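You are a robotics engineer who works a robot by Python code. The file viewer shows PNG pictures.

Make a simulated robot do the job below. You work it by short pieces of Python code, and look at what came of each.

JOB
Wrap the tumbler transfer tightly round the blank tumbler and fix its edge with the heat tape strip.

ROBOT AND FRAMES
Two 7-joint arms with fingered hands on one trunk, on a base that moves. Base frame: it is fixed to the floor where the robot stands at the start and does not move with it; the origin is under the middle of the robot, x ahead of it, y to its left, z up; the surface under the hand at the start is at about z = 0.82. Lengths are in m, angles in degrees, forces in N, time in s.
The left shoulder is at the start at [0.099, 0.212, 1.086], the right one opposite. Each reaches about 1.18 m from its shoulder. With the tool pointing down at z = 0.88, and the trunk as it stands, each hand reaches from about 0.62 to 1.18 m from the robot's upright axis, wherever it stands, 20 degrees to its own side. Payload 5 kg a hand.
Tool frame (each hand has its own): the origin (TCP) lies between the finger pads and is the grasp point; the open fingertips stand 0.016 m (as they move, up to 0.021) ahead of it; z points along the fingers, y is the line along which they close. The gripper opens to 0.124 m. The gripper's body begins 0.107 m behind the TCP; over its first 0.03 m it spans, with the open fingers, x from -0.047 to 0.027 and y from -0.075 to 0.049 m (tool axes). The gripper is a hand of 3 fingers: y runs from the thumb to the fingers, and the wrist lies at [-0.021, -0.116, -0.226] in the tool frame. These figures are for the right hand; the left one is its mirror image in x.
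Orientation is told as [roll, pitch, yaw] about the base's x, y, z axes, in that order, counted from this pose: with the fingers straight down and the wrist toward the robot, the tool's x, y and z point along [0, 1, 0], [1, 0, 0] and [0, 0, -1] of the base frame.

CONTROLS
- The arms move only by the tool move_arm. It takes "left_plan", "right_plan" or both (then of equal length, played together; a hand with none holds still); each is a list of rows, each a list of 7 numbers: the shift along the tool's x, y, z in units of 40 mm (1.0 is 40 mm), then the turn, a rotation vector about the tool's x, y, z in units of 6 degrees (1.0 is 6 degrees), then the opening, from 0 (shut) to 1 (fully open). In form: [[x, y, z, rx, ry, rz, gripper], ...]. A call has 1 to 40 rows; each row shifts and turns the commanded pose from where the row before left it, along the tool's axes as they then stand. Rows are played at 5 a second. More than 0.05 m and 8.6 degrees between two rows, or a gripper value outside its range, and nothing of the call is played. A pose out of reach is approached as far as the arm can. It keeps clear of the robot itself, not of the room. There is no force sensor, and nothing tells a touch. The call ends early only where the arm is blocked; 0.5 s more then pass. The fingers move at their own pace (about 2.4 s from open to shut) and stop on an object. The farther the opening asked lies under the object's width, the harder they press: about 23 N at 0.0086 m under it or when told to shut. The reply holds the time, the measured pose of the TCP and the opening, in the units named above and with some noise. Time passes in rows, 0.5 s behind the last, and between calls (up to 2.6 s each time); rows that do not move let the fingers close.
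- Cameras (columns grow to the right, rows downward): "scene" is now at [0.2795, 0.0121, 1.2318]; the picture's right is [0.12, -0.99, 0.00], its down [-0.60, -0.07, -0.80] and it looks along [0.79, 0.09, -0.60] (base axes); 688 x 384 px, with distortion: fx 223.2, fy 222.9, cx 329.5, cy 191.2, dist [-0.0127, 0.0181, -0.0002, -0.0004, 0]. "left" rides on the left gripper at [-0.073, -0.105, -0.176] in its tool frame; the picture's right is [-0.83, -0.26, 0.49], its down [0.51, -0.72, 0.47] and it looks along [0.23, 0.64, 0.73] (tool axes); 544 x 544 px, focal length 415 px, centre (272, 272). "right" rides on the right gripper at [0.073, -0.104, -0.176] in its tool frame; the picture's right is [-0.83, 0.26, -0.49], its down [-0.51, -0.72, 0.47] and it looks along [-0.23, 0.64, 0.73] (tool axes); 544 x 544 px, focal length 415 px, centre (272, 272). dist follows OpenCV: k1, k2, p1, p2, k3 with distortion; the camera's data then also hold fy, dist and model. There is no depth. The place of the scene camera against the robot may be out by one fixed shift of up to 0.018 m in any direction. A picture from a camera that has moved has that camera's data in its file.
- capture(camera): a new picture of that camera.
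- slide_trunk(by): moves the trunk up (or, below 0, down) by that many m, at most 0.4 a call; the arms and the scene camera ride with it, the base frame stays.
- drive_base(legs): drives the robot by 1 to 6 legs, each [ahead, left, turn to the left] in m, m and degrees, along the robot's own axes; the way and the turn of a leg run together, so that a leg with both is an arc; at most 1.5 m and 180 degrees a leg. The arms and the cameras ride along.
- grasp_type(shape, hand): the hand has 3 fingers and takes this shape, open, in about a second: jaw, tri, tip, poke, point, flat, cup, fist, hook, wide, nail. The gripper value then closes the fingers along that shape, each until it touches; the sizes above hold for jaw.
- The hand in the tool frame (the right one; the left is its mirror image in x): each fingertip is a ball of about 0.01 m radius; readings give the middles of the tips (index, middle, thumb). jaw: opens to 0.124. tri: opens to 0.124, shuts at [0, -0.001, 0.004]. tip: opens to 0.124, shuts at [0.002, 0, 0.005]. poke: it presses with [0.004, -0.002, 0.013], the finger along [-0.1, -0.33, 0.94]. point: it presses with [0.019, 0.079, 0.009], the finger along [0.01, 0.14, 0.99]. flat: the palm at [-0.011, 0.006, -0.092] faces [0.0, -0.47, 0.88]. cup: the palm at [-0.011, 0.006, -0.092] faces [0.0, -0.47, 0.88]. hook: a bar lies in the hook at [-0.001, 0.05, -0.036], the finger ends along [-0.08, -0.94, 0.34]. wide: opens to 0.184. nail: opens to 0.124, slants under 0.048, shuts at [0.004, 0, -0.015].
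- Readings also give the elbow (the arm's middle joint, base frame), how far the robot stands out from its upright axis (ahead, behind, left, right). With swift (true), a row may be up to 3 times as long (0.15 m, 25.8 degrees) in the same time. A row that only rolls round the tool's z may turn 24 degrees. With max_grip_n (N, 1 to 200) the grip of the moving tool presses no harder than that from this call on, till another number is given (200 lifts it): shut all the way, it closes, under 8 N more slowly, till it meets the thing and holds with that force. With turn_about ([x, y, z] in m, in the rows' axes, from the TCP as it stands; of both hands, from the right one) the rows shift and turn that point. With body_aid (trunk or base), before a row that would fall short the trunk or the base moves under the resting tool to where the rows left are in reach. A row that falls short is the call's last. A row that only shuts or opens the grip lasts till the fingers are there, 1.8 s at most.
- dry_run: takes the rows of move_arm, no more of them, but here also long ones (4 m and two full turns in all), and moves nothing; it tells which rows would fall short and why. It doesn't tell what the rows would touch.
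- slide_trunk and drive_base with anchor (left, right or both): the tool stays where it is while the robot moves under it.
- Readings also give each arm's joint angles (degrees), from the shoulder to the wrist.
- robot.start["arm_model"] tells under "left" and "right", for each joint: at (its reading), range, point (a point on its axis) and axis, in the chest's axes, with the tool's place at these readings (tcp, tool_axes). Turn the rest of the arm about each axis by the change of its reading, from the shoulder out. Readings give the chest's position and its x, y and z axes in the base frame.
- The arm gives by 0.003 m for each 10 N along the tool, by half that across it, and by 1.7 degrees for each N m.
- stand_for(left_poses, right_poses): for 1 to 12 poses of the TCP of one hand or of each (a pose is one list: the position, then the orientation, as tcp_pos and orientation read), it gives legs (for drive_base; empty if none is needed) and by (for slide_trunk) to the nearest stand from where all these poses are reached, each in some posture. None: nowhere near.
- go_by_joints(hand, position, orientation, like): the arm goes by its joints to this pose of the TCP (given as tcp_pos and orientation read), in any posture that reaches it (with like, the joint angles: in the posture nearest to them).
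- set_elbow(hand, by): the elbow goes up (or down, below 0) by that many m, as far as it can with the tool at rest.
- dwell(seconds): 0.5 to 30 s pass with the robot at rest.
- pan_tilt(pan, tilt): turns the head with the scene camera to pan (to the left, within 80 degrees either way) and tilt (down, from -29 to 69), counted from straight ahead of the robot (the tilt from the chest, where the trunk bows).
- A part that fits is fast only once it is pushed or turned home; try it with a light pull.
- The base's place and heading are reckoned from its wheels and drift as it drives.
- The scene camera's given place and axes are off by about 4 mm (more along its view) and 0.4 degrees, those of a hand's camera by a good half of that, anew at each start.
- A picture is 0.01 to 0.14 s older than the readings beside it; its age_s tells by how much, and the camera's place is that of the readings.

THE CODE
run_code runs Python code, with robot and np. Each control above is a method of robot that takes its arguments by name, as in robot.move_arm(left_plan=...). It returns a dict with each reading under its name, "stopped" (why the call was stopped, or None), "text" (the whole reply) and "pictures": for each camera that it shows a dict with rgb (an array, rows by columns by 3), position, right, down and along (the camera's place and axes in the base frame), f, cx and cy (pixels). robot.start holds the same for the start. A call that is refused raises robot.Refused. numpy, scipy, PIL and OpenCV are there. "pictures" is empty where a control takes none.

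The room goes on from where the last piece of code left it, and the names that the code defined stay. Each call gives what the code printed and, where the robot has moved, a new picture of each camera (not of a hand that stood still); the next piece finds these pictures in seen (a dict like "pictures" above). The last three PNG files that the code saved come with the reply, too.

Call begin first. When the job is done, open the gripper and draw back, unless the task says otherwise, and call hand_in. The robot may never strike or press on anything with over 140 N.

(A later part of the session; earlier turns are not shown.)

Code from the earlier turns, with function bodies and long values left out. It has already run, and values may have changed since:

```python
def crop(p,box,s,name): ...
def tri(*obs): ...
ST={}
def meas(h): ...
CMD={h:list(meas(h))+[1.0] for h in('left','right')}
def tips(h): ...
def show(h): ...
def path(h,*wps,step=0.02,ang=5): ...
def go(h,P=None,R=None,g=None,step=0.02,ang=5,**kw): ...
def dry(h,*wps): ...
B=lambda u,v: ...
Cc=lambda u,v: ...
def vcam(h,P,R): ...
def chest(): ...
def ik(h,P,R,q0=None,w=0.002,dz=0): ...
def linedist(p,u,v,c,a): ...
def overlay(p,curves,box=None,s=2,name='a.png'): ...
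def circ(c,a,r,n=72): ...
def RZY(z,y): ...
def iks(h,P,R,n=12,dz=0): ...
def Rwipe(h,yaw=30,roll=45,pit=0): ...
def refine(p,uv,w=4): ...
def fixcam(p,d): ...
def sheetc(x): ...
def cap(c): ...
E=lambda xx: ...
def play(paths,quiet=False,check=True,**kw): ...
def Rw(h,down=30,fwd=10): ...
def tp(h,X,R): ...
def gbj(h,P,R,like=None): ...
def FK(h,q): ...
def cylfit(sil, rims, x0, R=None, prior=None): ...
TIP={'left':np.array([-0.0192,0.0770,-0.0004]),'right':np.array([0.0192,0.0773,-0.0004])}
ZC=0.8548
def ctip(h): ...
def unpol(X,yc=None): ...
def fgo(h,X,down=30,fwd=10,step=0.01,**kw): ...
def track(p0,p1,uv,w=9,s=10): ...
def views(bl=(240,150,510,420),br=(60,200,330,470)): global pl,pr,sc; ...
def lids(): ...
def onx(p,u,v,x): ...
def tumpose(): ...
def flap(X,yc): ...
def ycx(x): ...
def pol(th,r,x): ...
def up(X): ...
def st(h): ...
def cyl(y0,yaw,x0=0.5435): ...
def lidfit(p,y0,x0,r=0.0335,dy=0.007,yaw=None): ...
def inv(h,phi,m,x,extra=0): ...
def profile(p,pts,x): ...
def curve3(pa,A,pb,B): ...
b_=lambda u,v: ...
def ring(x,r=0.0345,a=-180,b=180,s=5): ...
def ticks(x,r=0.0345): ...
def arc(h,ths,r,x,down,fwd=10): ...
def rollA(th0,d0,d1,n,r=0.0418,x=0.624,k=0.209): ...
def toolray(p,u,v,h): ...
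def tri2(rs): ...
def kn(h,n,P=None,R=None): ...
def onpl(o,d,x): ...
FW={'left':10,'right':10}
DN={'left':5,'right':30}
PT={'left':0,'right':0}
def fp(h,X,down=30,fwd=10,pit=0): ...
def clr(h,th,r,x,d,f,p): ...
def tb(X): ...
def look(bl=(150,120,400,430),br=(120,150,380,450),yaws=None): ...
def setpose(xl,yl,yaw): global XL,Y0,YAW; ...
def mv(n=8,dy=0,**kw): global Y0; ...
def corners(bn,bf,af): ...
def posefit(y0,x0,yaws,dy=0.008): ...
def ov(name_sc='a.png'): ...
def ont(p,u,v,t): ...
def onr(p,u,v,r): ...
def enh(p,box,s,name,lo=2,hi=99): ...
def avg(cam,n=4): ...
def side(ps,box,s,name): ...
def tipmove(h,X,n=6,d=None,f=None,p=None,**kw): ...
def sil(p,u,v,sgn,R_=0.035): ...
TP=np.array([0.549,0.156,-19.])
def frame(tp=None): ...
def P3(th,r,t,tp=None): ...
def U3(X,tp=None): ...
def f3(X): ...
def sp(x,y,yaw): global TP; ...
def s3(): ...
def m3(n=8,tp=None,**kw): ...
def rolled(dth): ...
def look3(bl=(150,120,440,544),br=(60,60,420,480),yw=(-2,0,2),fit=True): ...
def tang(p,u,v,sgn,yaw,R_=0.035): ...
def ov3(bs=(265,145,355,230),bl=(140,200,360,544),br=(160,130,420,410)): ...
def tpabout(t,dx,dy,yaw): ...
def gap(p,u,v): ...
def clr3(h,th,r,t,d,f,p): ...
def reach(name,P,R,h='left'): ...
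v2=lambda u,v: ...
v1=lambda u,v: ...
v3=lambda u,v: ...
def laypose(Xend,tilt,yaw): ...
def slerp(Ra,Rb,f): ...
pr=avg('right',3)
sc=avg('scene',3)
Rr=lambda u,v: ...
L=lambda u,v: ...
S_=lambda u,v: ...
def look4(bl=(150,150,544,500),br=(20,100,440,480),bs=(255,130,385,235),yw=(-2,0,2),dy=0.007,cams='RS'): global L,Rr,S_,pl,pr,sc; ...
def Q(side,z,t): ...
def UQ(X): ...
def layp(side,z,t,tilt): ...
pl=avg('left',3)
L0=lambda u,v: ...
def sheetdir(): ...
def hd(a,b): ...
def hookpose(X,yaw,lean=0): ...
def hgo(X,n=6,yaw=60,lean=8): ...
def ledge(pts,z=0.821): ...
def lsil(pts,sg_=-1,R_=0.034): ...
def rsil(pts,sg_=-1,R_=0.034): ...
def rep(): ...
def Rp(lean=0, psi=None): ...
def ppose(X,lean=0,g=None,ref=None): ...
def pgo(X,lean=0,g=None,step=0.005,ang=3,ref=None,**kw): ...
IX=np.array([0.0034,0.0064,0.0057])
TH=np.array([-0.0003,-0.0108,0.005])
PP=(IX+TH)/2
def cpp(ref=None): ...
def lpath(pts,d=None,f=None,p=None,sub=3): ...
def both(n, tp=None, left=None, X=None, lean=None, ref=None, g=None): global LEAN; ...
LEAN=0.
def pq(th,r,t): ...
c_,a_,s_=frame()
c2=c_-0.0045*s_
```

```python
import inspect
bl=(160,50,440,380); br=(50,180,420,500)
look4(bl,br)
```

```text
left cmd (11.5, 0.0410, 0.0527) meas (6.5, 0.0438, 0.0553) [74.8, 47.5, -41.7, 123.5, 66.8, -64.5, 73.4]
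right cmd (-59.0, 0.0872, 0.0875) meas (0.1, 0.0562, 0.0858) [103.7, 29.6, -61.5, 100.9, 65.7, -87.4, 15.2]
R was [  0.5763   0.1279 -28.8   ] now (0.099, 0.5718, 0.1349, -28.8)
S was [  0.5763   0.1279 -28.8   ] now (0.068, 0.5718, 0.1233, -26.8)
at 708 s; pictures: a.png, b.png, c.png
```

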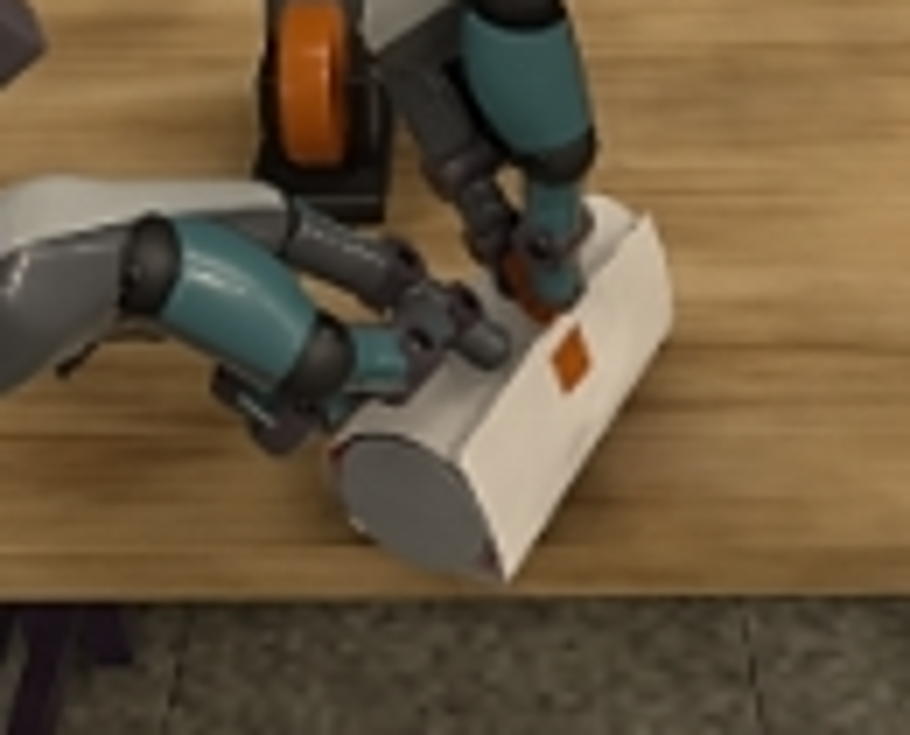

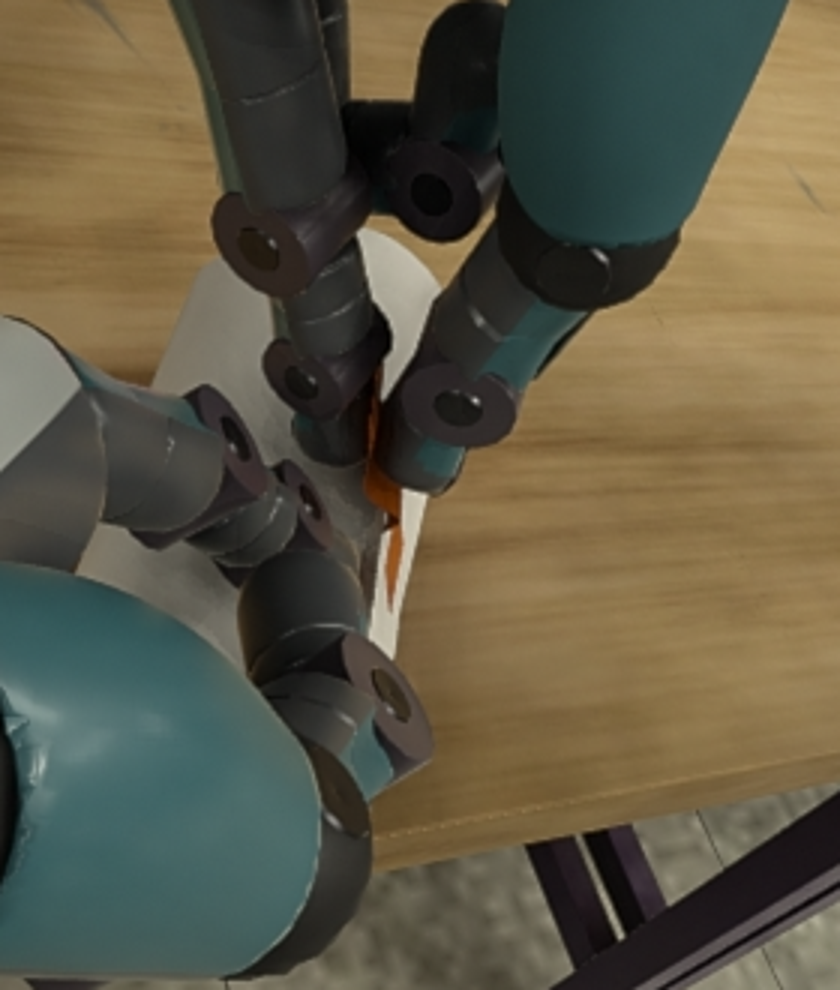

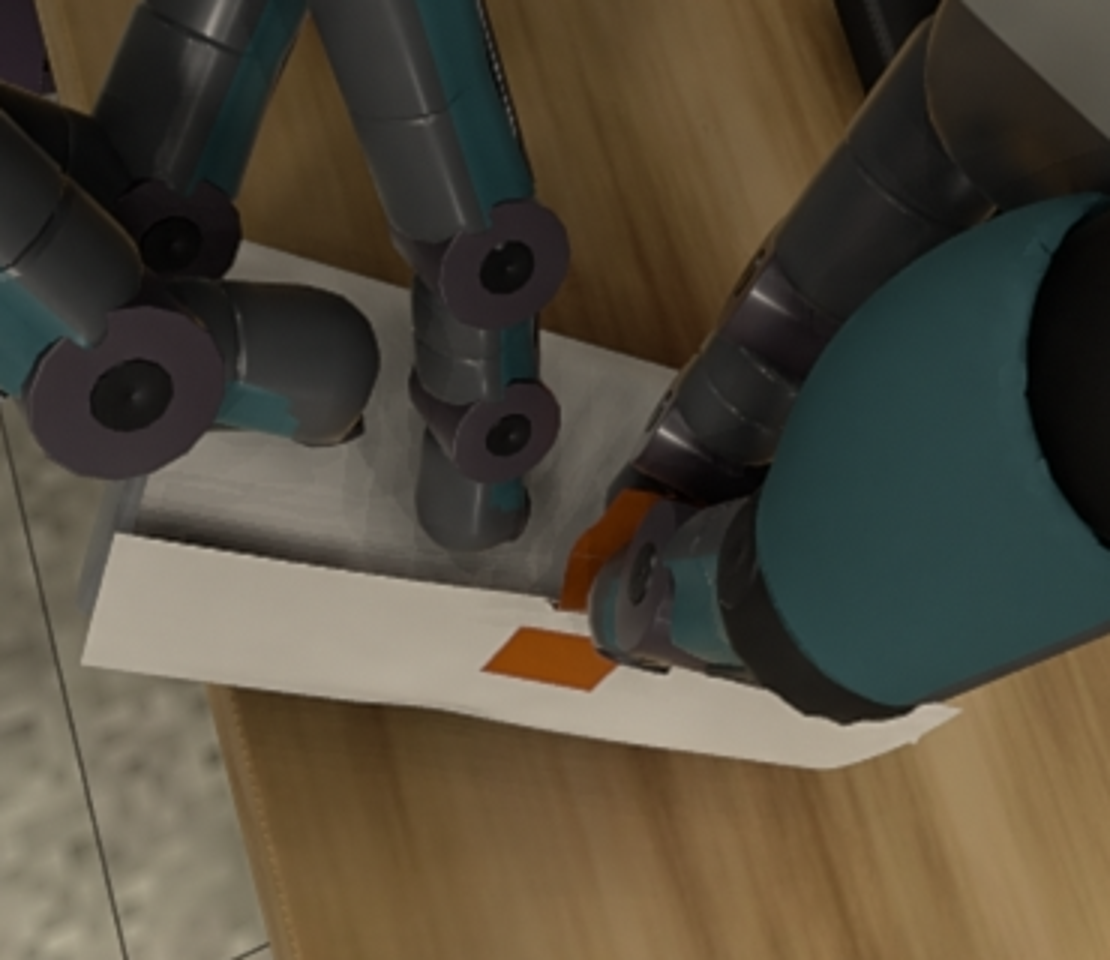

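```python
print('R',rsil([(250,245),(668,367)],-1,0.0345))
print('L',lsil([(82,562),(200,275)],-1,0.0345))
for th in (-16,-28):
    for d in (44,52,60): clr3('left',th,0.0437,0.055,d,-9,8)
print(IX,TH,PP,LEAN)
print([UQ(x) for x in tips('right')],[UQ(x) for x in tips('left')])
print(robot.start['arm_model']['right'])
```

```text
R (-28.2, '(side -0.0056 z 0.8548 t 0.0110)', '(side -0.0066 z 0.8548 t 0.1049)')
L (-29.8, '(side -0.0084 z 0.8548 t 0.0728)', '(side -0.0065 z 0.8548 t 0.1862)')
left (-16, 0.055, 44, -9, 8) ['PIP(-40.9, 0.0694, -0.0040)', 'thumb(-14.6, 0.0782, 0.0167)'] (array([ 75.,  48., -41., 121.,  70., -64.,  71.]), np.float64(0.0), np.float64(0.0))
left (-16, 0.055, 52, -9, 8) ['PIP(-36.6, 0.0752, -0.0024)', 'thumb(-11.6, 0.0804, 0.0192)'] (array([ 80.,  47., -44., 121.,  68., -72.,  72.]), np.float64(0.0), np.float64(0.0))
left (-16, 0.055, 60, -9, 8) ['PIP(-32.4, 0.0806, -0.0003)', 'thumb(-8.5, 0.0823, 0.0218)'] (array([ 85.,  45., -47., 121.,  66., -80.,  72.]), np.float64(0.0), np.float64(0.0))
left (-28, 0.055, 44, -9, 8) ['PIP(-47.7, 0.0729, -0.0040)', 'thumb(-21.3, 0.0775, 0.0167)'] (array([ 74.,  49., -41., 121.,  71., -64.,  69.]), np.float64(0.0), np.float64(0.0))
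left (-28, 0.055, 52, -9, 8) ['PIP(-43.1, 0.0780, -0.0024)', 'thumb(-18.1, 0.0793, 0.0192)'] (array([ 80.,  48., -44., 121.,  69., -72.,  70.]), np.float64(0.0), np.float64(0.0))
left (-28, 0.055, 60, -9, 8) ['PIP(-38.7, 0.0828, -0.0003)', 'thumb(-14.8, 0.0806, 0.0218)'] (array([ 85.,  45., -47., 120.,  67., -80.,  71.]), np.float64(0.0), np.float64(0.0))
[0.0034 0.0064 0.0057] [-0.0003 -0.0108  0.005 ] [ 0.0015 -0.0022  0.0054] 12
['(side 0.0001 z 0.9110 t 0.0858)', '(side -0.0037 z 0.9871 t 0.1011)', '(side 0.0169 z 0.9140 t 0.0859)'] ['(side 0.0050 z 0.8983 t 0.0553)', '(side -0.0325 z 0.9401 t -0.0458)', '(side -0.0011 z 0.9314 t 0.0160)']
{'at': [121.01, 40.5, -49.68, 126.52, -110.88, 114.95, -109.93], 'range': [[-66.0, 170.0], [-23.0, 147.0], [-147.0, 147.0], [2.0, 144.0], [-164.0, 164.0], [-115.0, 115.0], [-172.0, 172.0]], 'point': [[0.02, -0.128, 0.0], [0.02, -0.2117, 0.0], [0.1135, -0.305, 0.0562], [0.335, -0.5016, 0.2165], [0.3113, -0.3875, 0.3041], [0.2168, -0.1316, 0.4295], [0.2695, -0.1316, 0.4136]], 'axis': [[0.0, -1.0, 0.0], [0.5152, 0.0, -0.857], [0.6517, -0.6495, 0.3918], [-0.753, -0.492, 0.4369], [-0.3146, 0.8524, 0.4176], [-0.2715, 0.3407, -0.9001], [0.9574, 0.0, -0.2888]], 'slides': [False, False, False, False, False, False, False], 'tcp': [0.4435, -0.1102, 0.316], 'tool_axes': [[0.0, 1.0, -0.0002], [0.8068, 0.0001, 0.5908], [0.5908, -0.0001, -0.8068]]}
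at 708 s; pictures: none, as the robot has not moved
```

```python
tp=rolled(10);print(tp)
X=np.array(pq(17,0.054,0.085))-np.array([0.003,0.002,0])
c1,a1,s1=frame(tp);x1=c1+a1*X[2]+s1*X[0];x1[2]=X[1]
w=ppose(x1,15,None,IX);print(ik('right',w[0],w[1])[:3]);print(UQ(cpp(IX)),X)
both(8,tp=tp,left=(21.0,0.0412,0.0527),X=X,lean=15,ref=IX)
look4(bl,br)
print([f3(x) for x in tips('right')])
```

```text
[np.float64(0.5726483644004445), np.float64(0.12121362985192577), np.float64(-28.8)]
(array([104.,  31., -62., 102.,  66., -89.,  15.]), np.float64(0.0), np.float64(0.0))
(side -0.0025 z 0.9088 t 0.0844) [0.0128 0.9044 0.085 ]
Traceback (most recent call last):
  File "code284", line 5, in <module>
    both(8,tp=tp,left=(21.0,0.0412,0.0527),X=X,lean=15,ref=IX)
    ~~~~^^^^^^^^^^^^^^^^^^^^^^^^^^^^^^^^^^^^^^^^^^^^^^^^^^^^^^
  File "code269", line 12, in both
    ps['left']=[fp('left',P3(*(a+(b-a)*s)[:3],tp0+(tp1-tp0)*s),*(a+(b-a)*s)[3:]) for s in np.linspace(0,1,n+1)[1:]]
                ~~^^^^^^^^^^^^^^^^^^^^^^^^^^^^^^^^^^^^^^^^^^^^^^^^^^^^^^^^^^^^^^
  File "code103", line 3, in fp
    R=Rax([0,1,0],pit)@Rw(h,down,fwd);return [tp(h,X,R),R,CMD[h][2]]
                                              ~~^^^^^^^
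TypeError: 'list' object is not callable
at 708 s; pictures: none, as the robot has not moved
```

```python
tpn=tp
def tp(h,X,R): return np.array(X)-R@TIP[h]
w=fp('left',ctip('left'),DN['left'],FW['left'],PT['left'])
print(np.abs(w[0]-CMD['left'][0]).max(),np.abs(w[1]-CMD['left'][1]).max())
assert np.abs(w[0]-CMD['left'][0]).max()<1e-4
both(8,tp=tpn,left=(21.0,0.0412,0.0527),X=X,lean=15,ref=IX)
look4(bl,br)
print([f3(x) for x in tips('right')])
```

```text
0.0 0.0
left cmd (21.0, 0.0412, 0.0527) meas (18.0, 0.0409, 0.0545) [74.7, 46.3, -42.5, 124.2, 65.2, -65.1, 75.0]
right cmd (-58.0, 0.0694, 0.0881) meas (18.2, 0.0552, 0.0861) [103.8, 30.9, -61.8, 101.8, 66.9, -89.9, 14.8]
R was [  0.5726   0.1212 -28.8   ] now (0.095, 0.5686, 0.127, -28.8)
S was [  0.5726   0.1212 -28.8   ] now (0.065, 0.5776, 0.1262, -26.8)
['(18.2, 0.0552, 0.0861)', '(4.2, 0.1284, 0.1018)', '(31.0, 0.0656, 0.0861)']
at 710 s; pictures: scene, right, left, a.png, b.png, c.png
```

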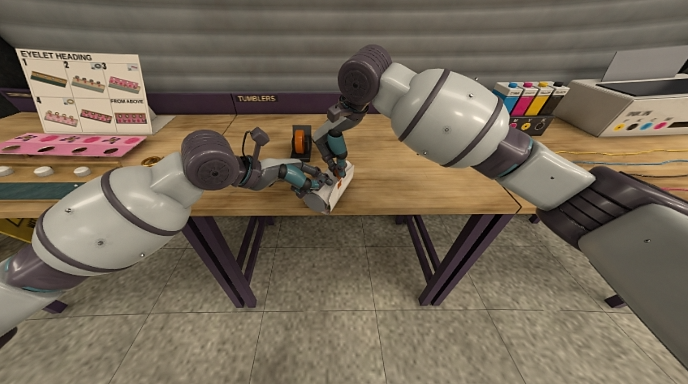

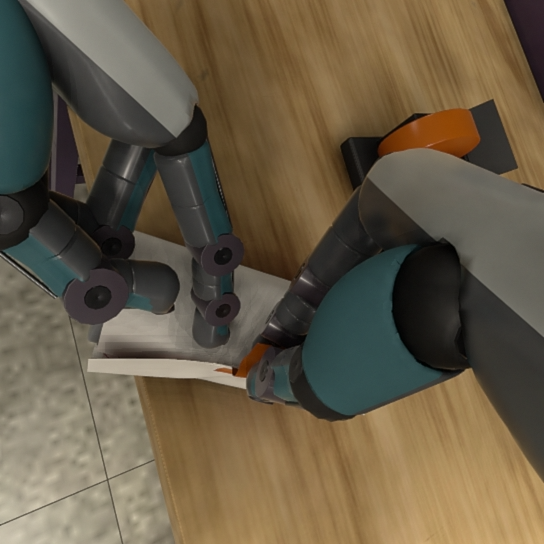

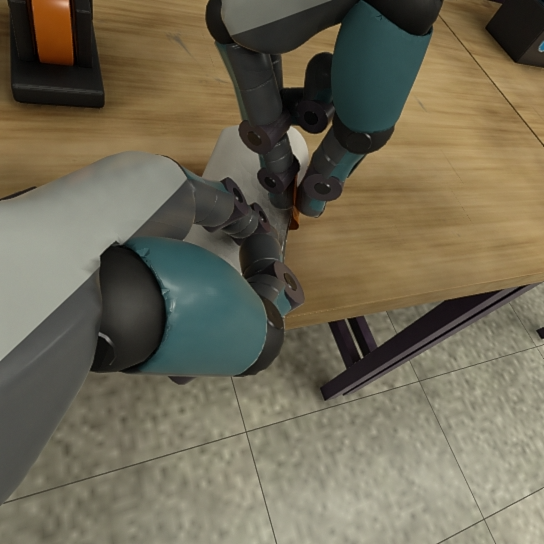

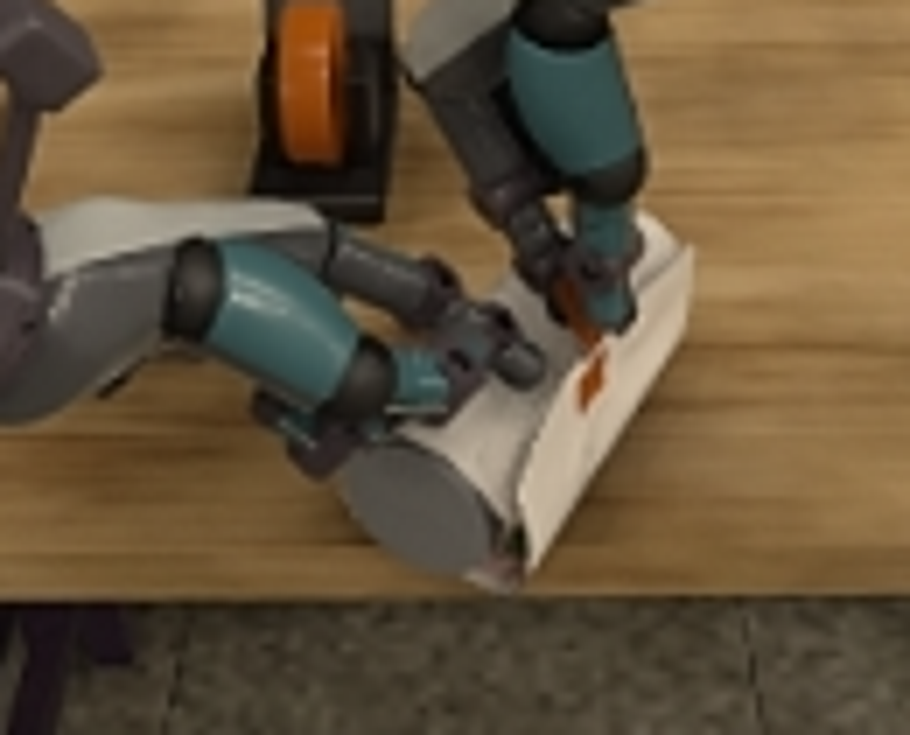

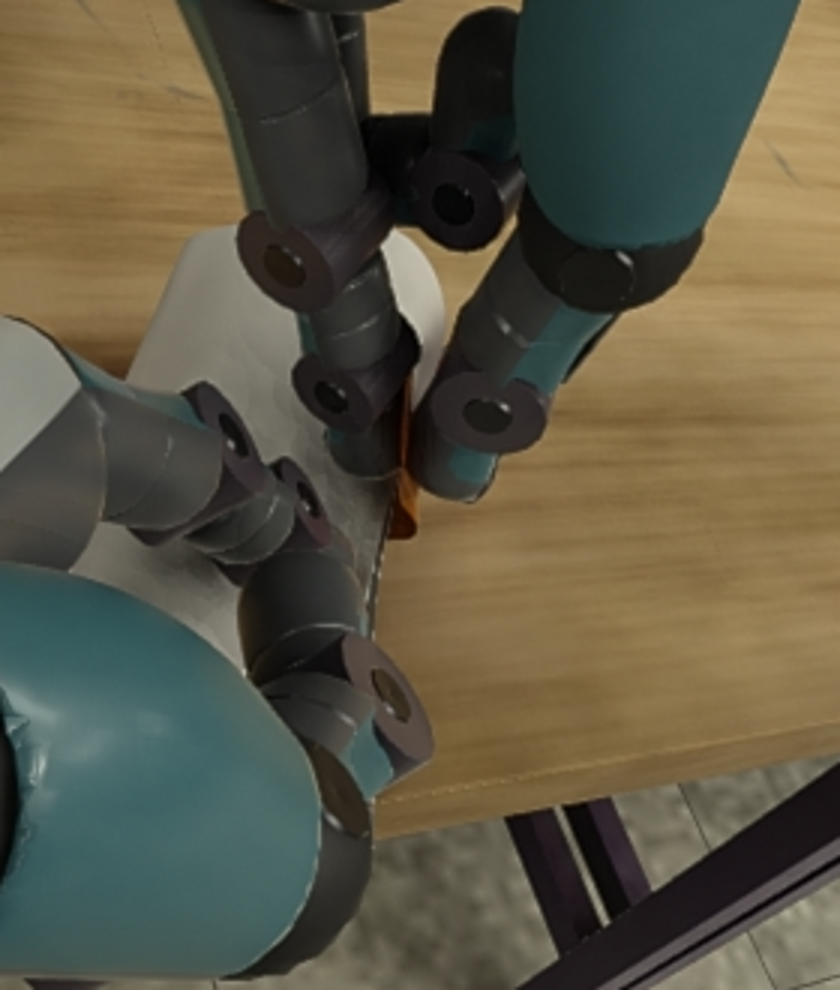

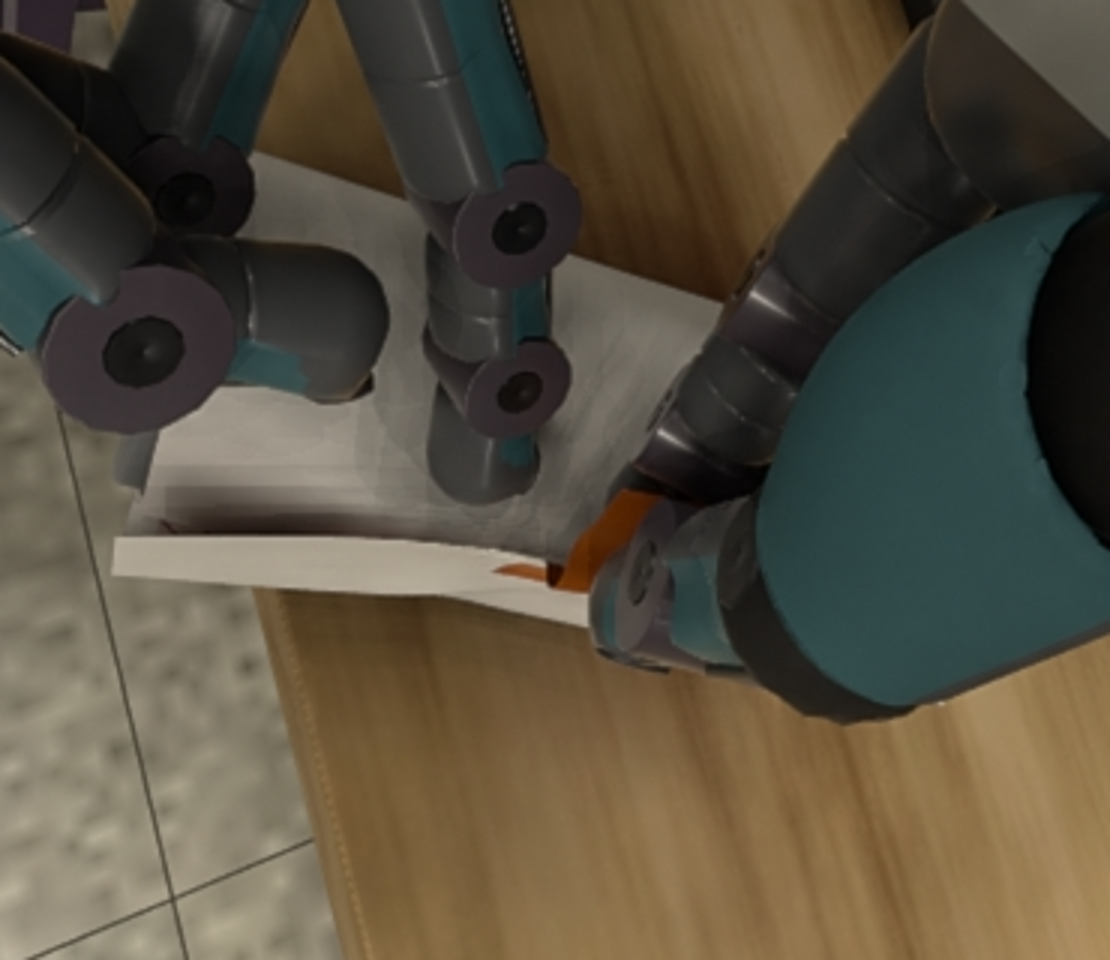

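```python
sp(0.5763,0.1279,-28.8)
print('R',rsil([(255,153),(720,302)],-1,0.0345))
print('L',lsil([(128,378),(183,250)],-1,0.0345))
print([f3(x) for x in tips('right')],f3(tips('left')[0]),f3(ctip('left')))
sc4=avg('scene',4);crop(sc4,(295,175,350,220),16,'a.png')
crop(pr,(70,290,290,400),5,'b.png');crop(pl,(255,170,330,290),9,'c.png')
for uv in [(520,527),(518,495),(530,570),(500,550),(515,590),(470,578)]:
    print(uv,f3(ont(*S_(*uv),0.0)))
print(lidfit(sc4,0.1279,0.5763,dy=0.008,yaw=-28),lidfit(sc4,0.1279,0.5763,dy=0.008,yaw=-25))
```

```text
R (-28.3, '(side 0.0031 z 0.8548 t 0.0062)', '(side 0.0022 z 0.8548 t 0.1116)')
L (-29.7, '(side 0.0013 z 0.8548 t 0.1273)', '(side 0.0022 z 0.8548 t 0.1828)')
['(25.4, 0.0580, 0.0861)', '(7.6, 0.1292, 0.1018)', '(36.4, 0.0699, 0.0861)'] (27.5, 0.0438, 0.0545) (30.2, 0.0445, 0.0527)
(520, 527) (73.6, 0.0510, 0.0000)
(518, 495) (57.5, 0.0570, 0.0000)
(530, 570) (97.1, 0.0536, 0.0000)
(500, 550) (93.0, 0.0405, 0.0000)
(515, 590) (114.4, 0.0514, -0.0000)
(470, 578) (132.7, 0.0366, 0.0000)
(0.5783, 0.1263, 0.065) (0.5793, 0.1259, 0.064)
at 710 s; pictures: a.png, b.png, c.png
```

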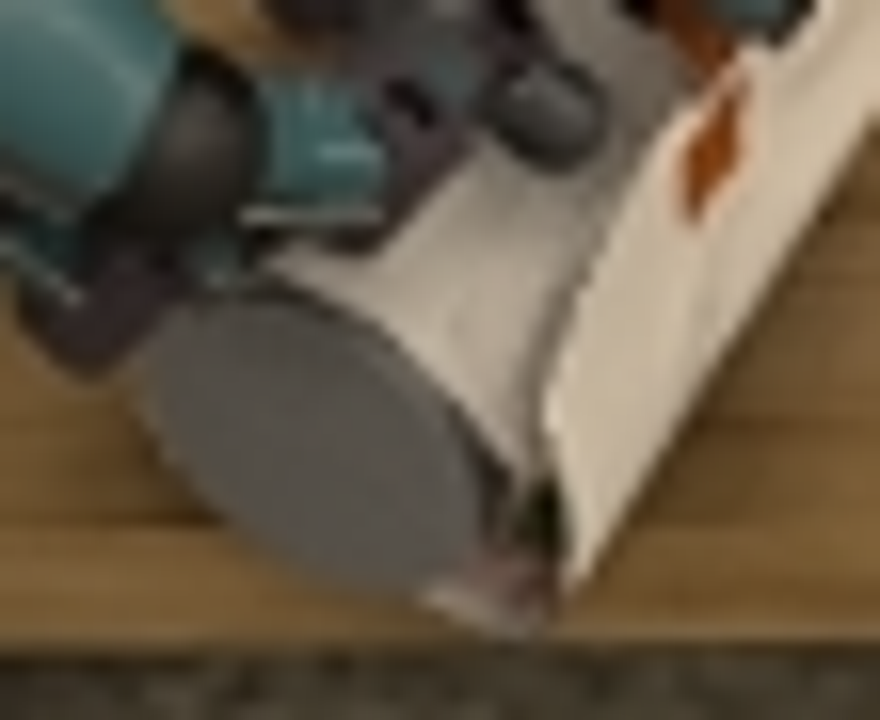

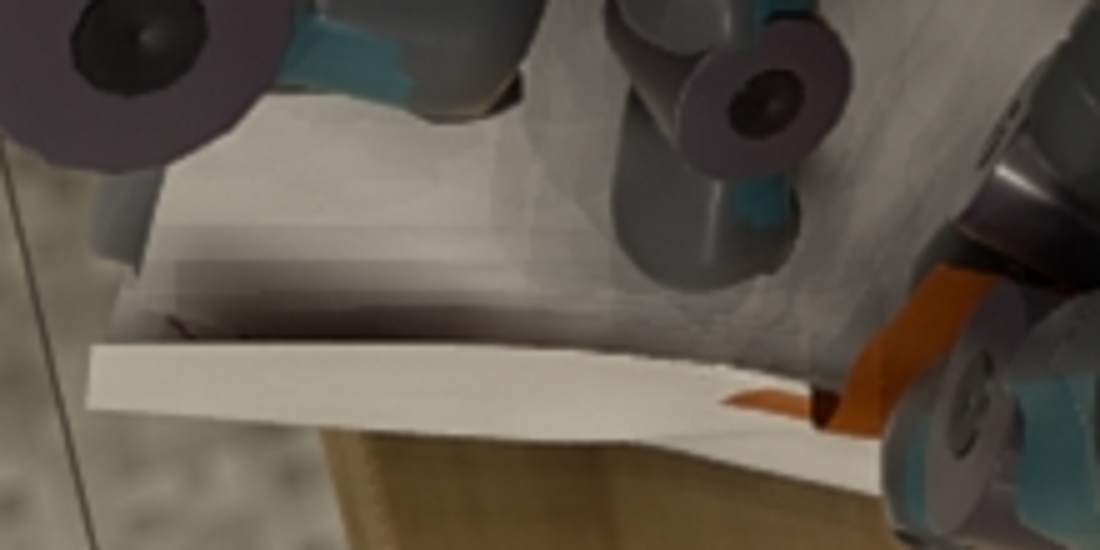

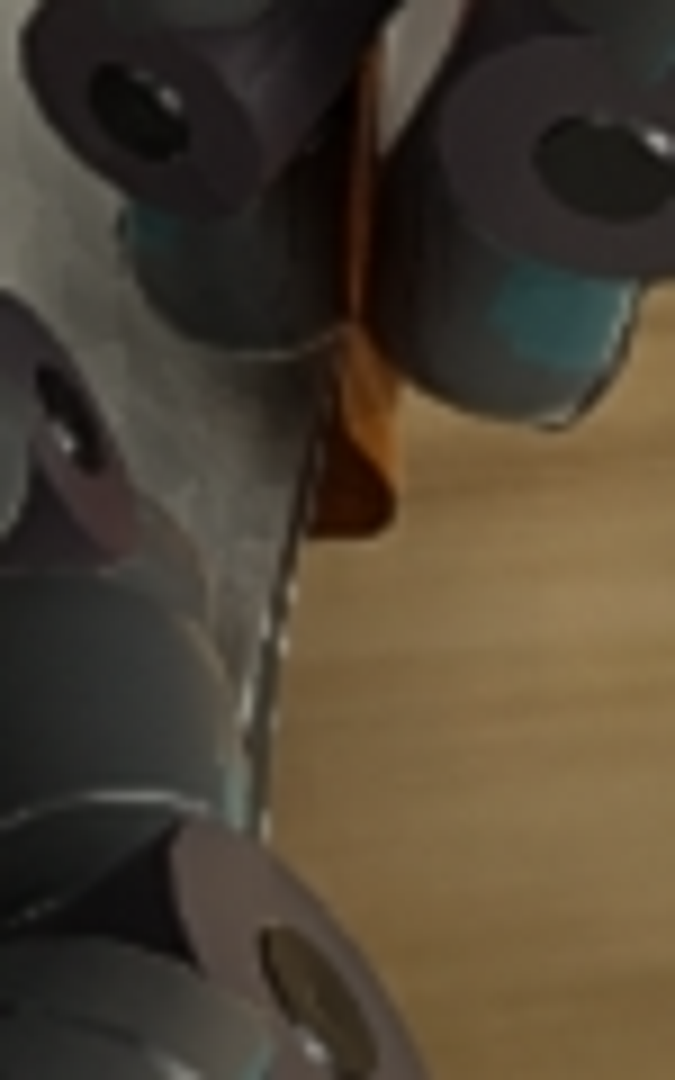

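```python
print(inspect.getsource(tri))
c_,a_,s_=frame();cc=c_+0.002*s_;sp(cc[0],cc[1],-28.8)
r1=tri([(pr,232,367),(pl,289.4,229.8)]) if 'obs' in inspect.getsource(tri) or len(inspect.signature(tri).parameters)==1 else None
print(r1)
for t_ in (0.074,0.077,0.080):
    print(t_,f3(ont(pr,232,367,t_)),f3(ont(pl,289.4,229.8,t_)),f3(ont(sc4,339.5,180.5,t_)))
print('B near corner',f3(ont(pr,70+92/5,290+345/5,0.003)),f3(ont(sc4,295+545/16,175+405/16,0.003)))
print('B near crease',f3(ont(pr,70+86/5,290+408/5,0.003)),f3(ont(sc4,295+572/16,175+590/16,0.003)))
```

```text
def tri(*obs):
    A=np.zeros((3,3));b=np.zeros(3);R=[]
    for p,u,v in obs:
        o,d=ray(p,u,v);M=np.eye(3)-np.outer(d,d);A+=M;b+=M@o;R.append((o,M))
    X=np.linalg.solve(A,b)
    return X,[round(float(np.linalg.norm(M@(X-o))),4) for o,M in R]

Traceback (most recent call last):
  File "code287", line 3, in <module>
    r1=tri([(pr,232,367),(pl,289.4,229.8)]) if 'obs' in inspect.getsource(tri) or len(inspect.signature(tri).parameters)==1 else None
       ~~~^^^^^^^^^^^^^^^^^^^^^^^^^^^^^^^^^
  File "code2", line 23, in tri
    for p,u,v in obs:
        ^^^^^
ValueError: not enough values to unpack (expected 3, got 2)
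at 710 s; pictures: none, as the robot has not moved
```

```python
print(TP)
for ob in [((pr,232,367),(pl,289.4,229.8)),((pr,232,367),(sc4,339.5,180.5))]:
    Xx,e=tri(*ob);print(f3(Xx),UQ(Xx),e)
for t_ in (0.074,0.077,0.080):
    print(t_,f3(ont(pr,232,367,t_)),f3(ont(pl,289.4,229.8,t_)),f3(ont(sc4,339.5,180.5,t_)))
Xx,e=tri((pr,70+92/5,290+345/5),(sc4,295+545/16,175+405/16));print('B near corner',f3(Xx),e)
Xx,e=tri((pr,70+86/5,290+408/5),(sc4,295+572/16,175+590/16));print('B near crease',f3(Xx),e)
```

```text
[  0.5753   0.1261 -28.8   ]
(42.5, 0.0510, 0.0728) (side 0.0344 z 0.8924 t 0.0728) [0.0016, 0.0016]
(42.1, 0.0565, 0.0712) (side 0.0379 z 0.8967 t 0.0712) [0.002, 0.002]
0.074 (47.6, 0.0474, 0.0740) (41.4, 0.0503, 0.0740) (43.9, 0.0560, 0.0740)
0.077 (54.5, 0.0419, 0.0770) (44.7, 0.0484, 0.0770) (44.8, 0.0531, 0.0770)
0.08 (63.4, 0.0371, 0.0800) (48.2, 0.0467, 0.0800) (45.9, 0.0502, 0.0800)
B near corner (56.2, 0.0550, 0.0014) [0.0001, 0.0001]
B near crease (106.4, 0.0513, 0.0052) [0.0005, 0.0005]
at 710 s; pictures: none, as the robot has not moved
```

```python
both(4,X=(0.005,ZC+0.047,0.085),lean=20,ref=IX)
print([f3(x) for x in tips('right')])
both(3,X=(0.003,ZC+0.0395,0.085),lean=20,ref=IX)
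look4(bl,br,cams='')
print([f3(x) for x in tips('right')])
```

```text
['(8.8, 0.0501, 0.0854)', '(-3.1, 0.1245, 0.1009)', '(23.5, 0.0598, 0.0854)']
left cmd (27.9, 0.0435, 0.0527) meas (27.3, 0.0417, 0.0546) [74.8, 46.3, -42.6, 124.2, 65.2, -65.4, 75.3]
right cmd (-73.1, 0.0703, 0.0881) meas (8.1, 0.0454, 0.0849) [105.6, 27.0, -64.1, 97.3, 66.3, -93.2, 14.4]
['(8.1, 0.0454, 0.0849)', '(-3.7, 0.1200, 0.1004)', '(24.2, 0.0551, 0.0849)']
at 714 s; pictures: scene, right, left, a.png, b.png, c.png
```

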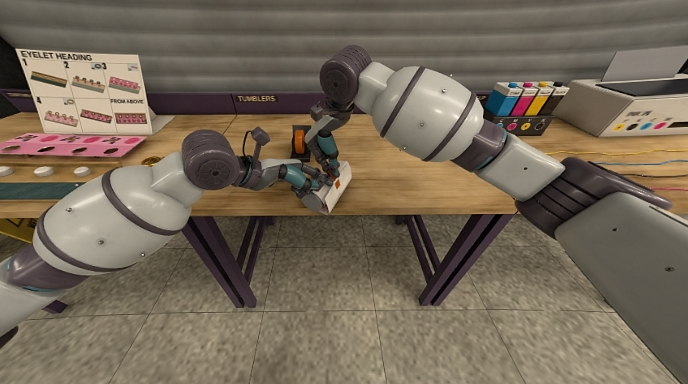

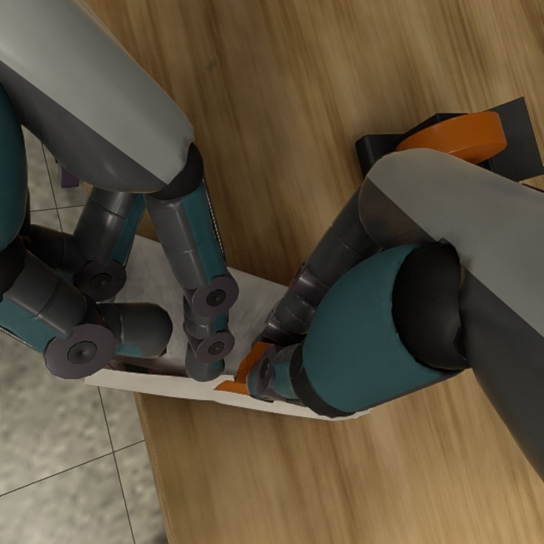

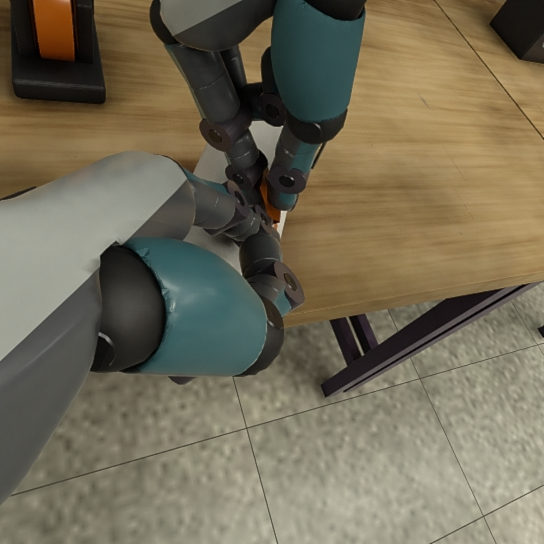

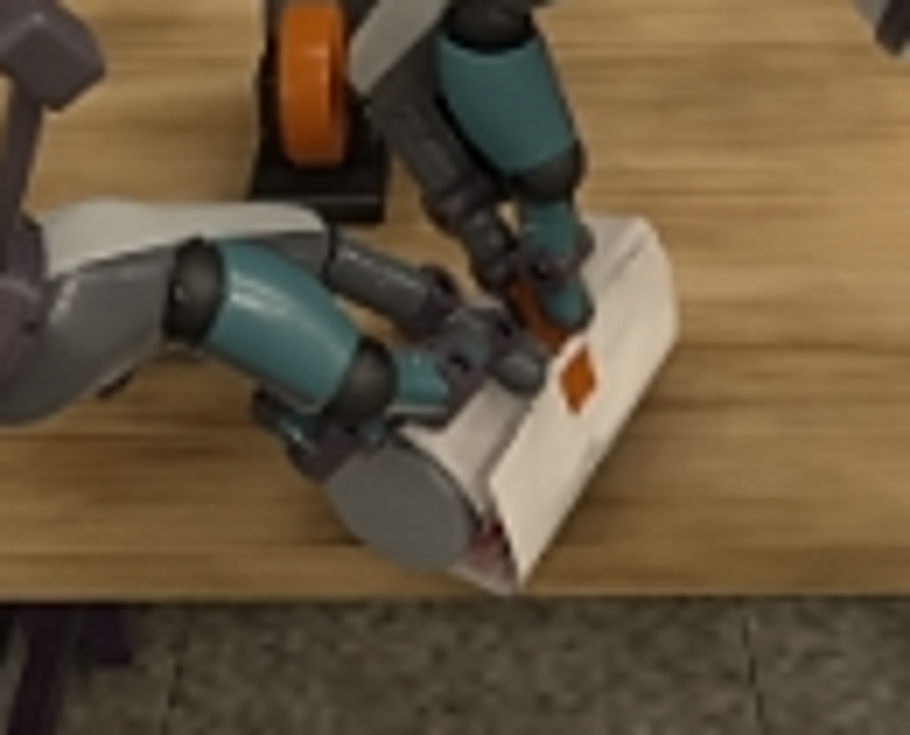

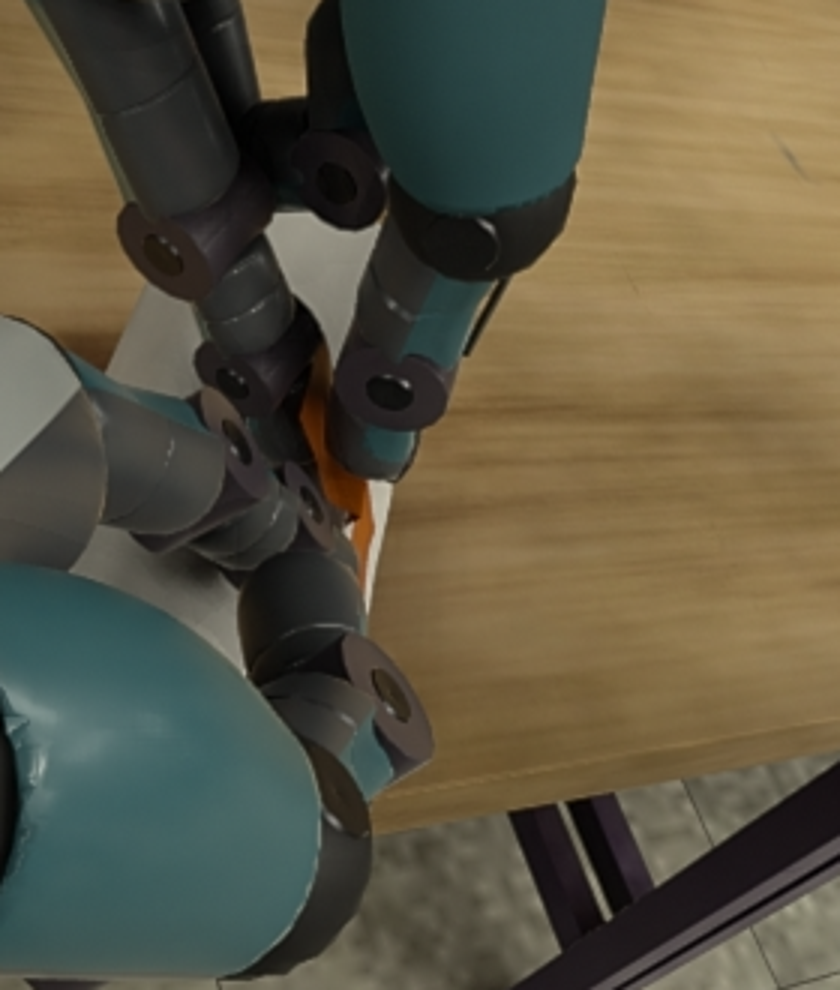

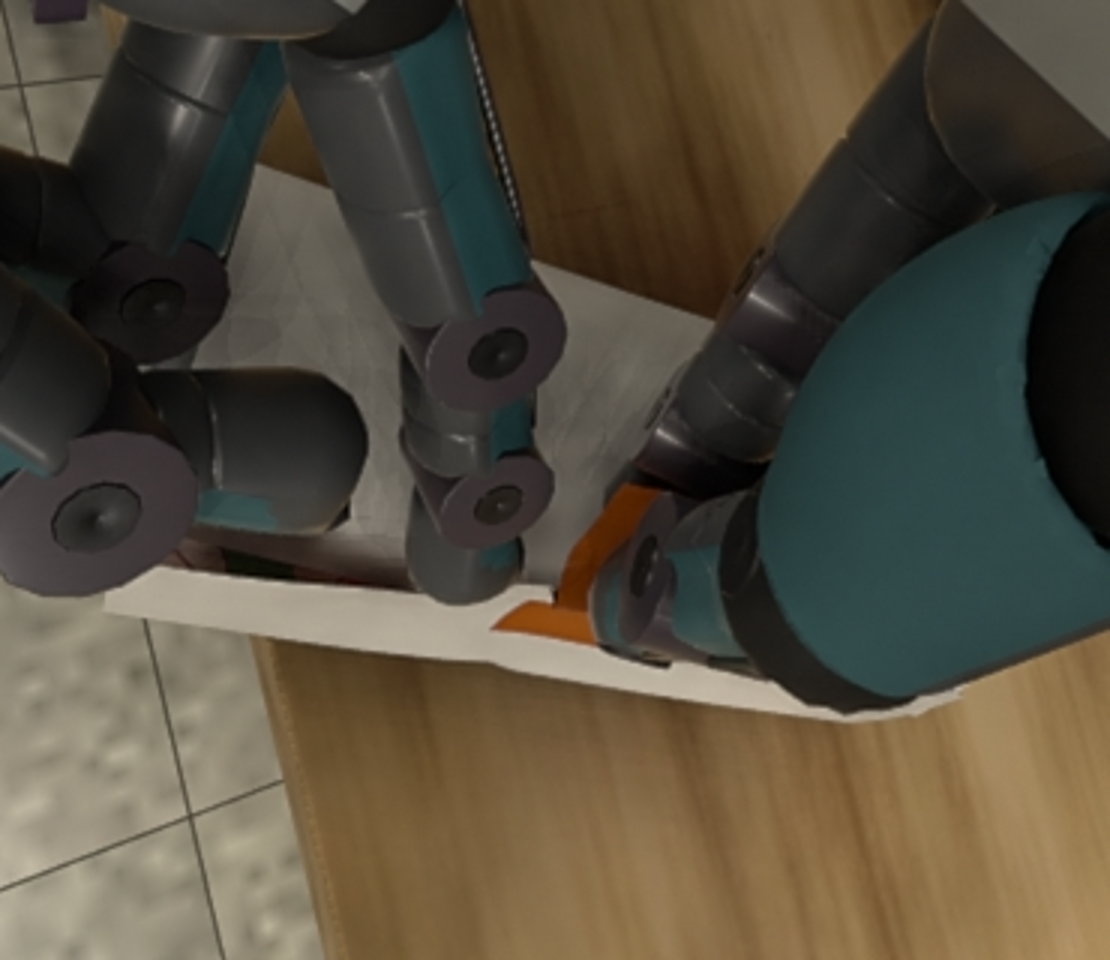

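```python
print('R',rsil([(260,165),(712,320)],-1,0.0345))
print('L',lsil([(105,370),(148,285)],-1,0.0345),lsil([(72,568),(148,285)],-1,0.0345))
sc4=avg('scene',4);crop(sc4,(292,172,350,220),16,'a.png')
print(lidfit(sc4,TP[1]+0.003,TP[0]+0.003,dy=0.008,yaw=-28))
crop(pr,(70,330,290,430),5,'b.png');crop(pl,(235,160,320,260),10,'c.png')
```

```text
R (-29.7, '(side -0.0057 z 0.8548 t 0.0071)', '(side -0.0042 z 0.8548 t 0.1059)')
L (-31.7, '(side -0.0069 z 0.8548 t 0.1254)', '(side -0.0051 z 0.8548 t 0.1616)') (-23.8, '(side 0.0035 z 0.8548 t 0.0639)', '(side -0.0051 z 0.8548 t 0.1616)')
(0.5803, 0.1335, 0.054)
at 714 s; pictures: a.png, b.png, c.png
```

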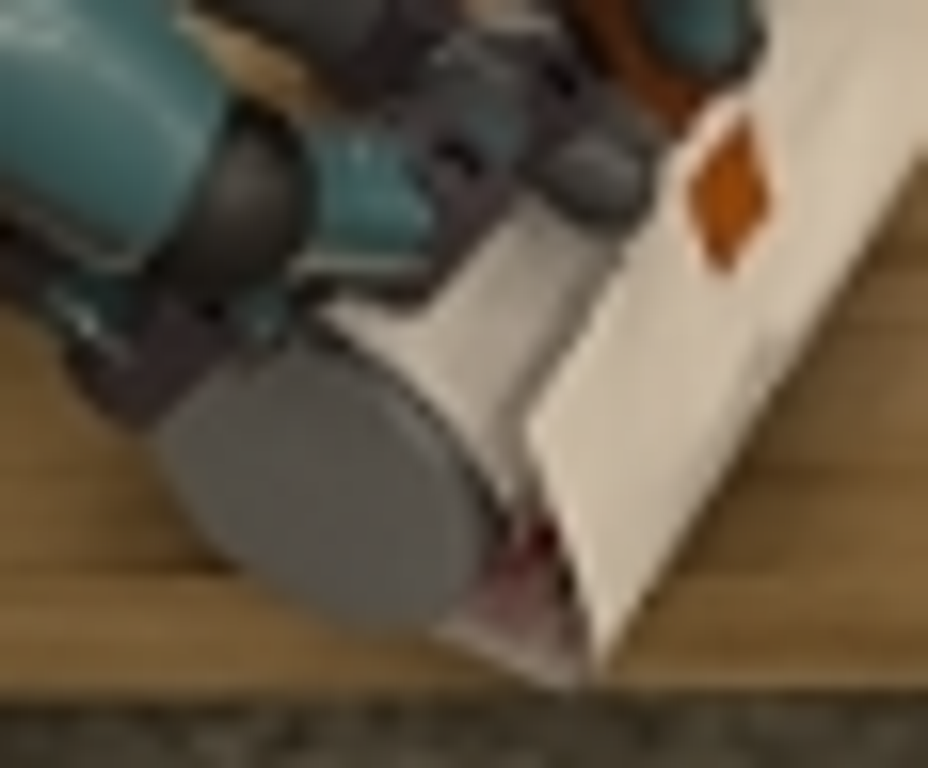

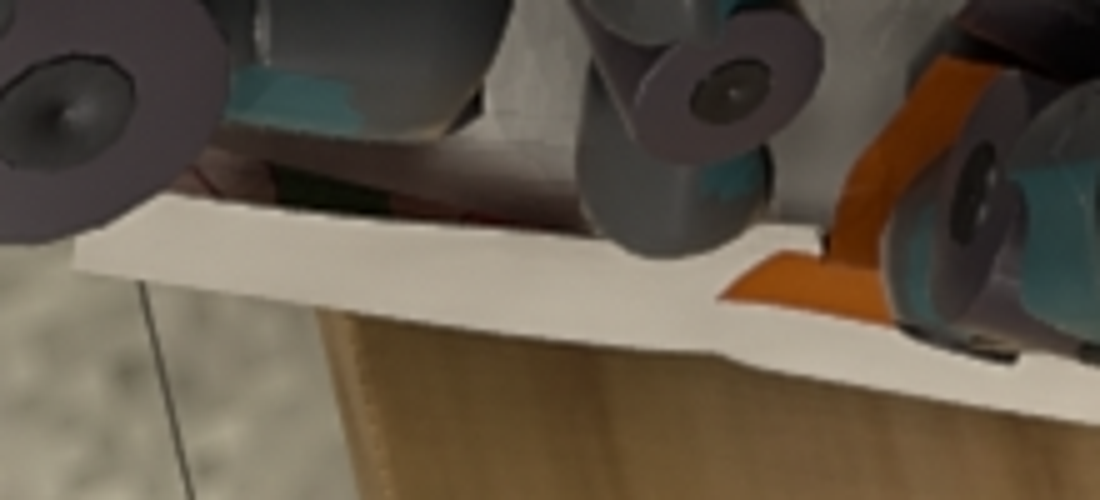

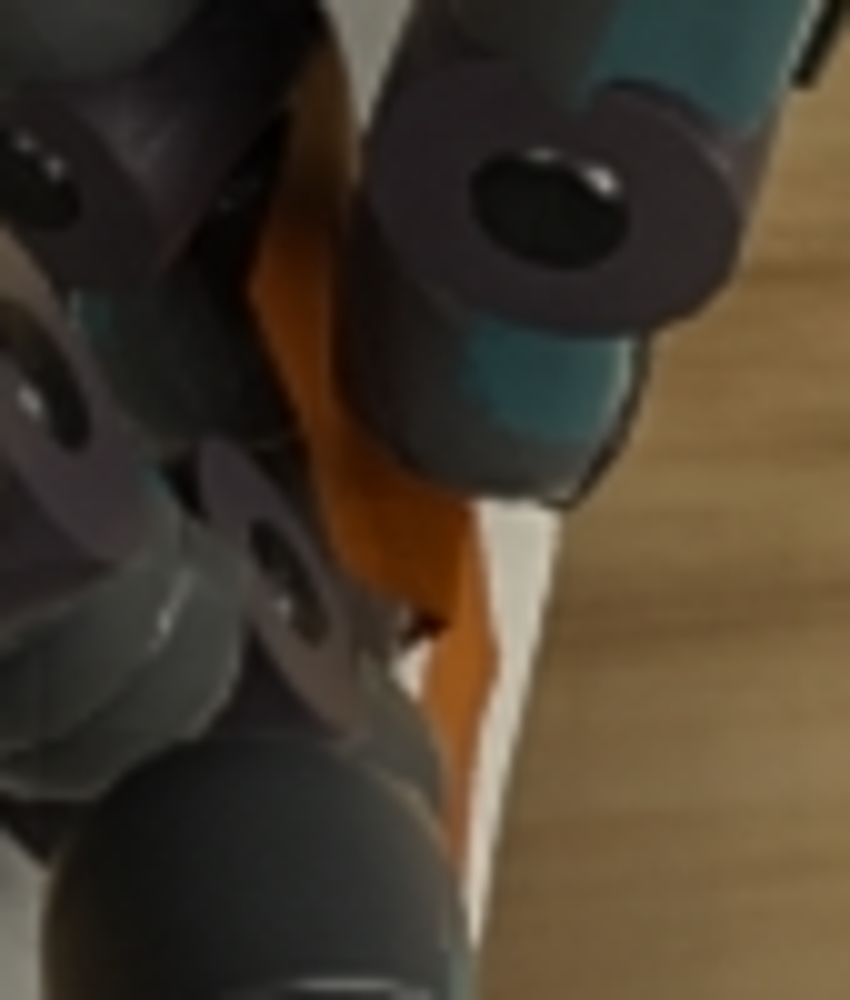

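```python
c_,a_,s_=frame();cc=c_-0.005*s_;sp(cc[0],cc[1],-28.8)
print(f3(ctip('left')),[f3(x) for x in tips('right')])
lpath([P3(28,0.052,0.0527),P3(10,0.052,0.0527),P3(-11,0.051,0.0527)],sub=2)
print(f3(tips('left')[0]),[f3(x) for x in tips('right')])
lpath([P3(-11,0.0415,0.0527)],sub=4)
look4(bl,br,cams='')
print([f3(x) for x in tips('right')])
```

```text
(33.4, 0.0461, 0.0527) ['(14.2, 0.0464, 0.0849)', '(-1.3, 0.1198, 0.1004)', '(28.7, 0.0573, 0.0849)']
(-13.9, 0.0512, 0.0564) ['(13.6, 0.0439, 0.0829)', '(-2.2, 0.1187, 0.0996)', '(28.8, 0.0556, 0.0848)']
left cmd (-11.0, 0.0415, 0.0527) meas (-15.7, 0.0430, 0.0552) [74.9, 48.9, -41.3, 121.9, 69.2, -63.8, 71.3]
right cmd (-71.9, 0.0655, 0.0881) meas (14.1, 0.0437, 0.0827) [105.5, 27.0, -64.2, 97.4, 66.2, -93.2, 14.4]
['(14.1, 0.0437, 0.0827)', '(-2.1, 0.1185, 0.0995)', '(29.1, 0.0556, 0.0847)']
at 717 s; pictures: scene, left, a.png, b.png, c.png
```

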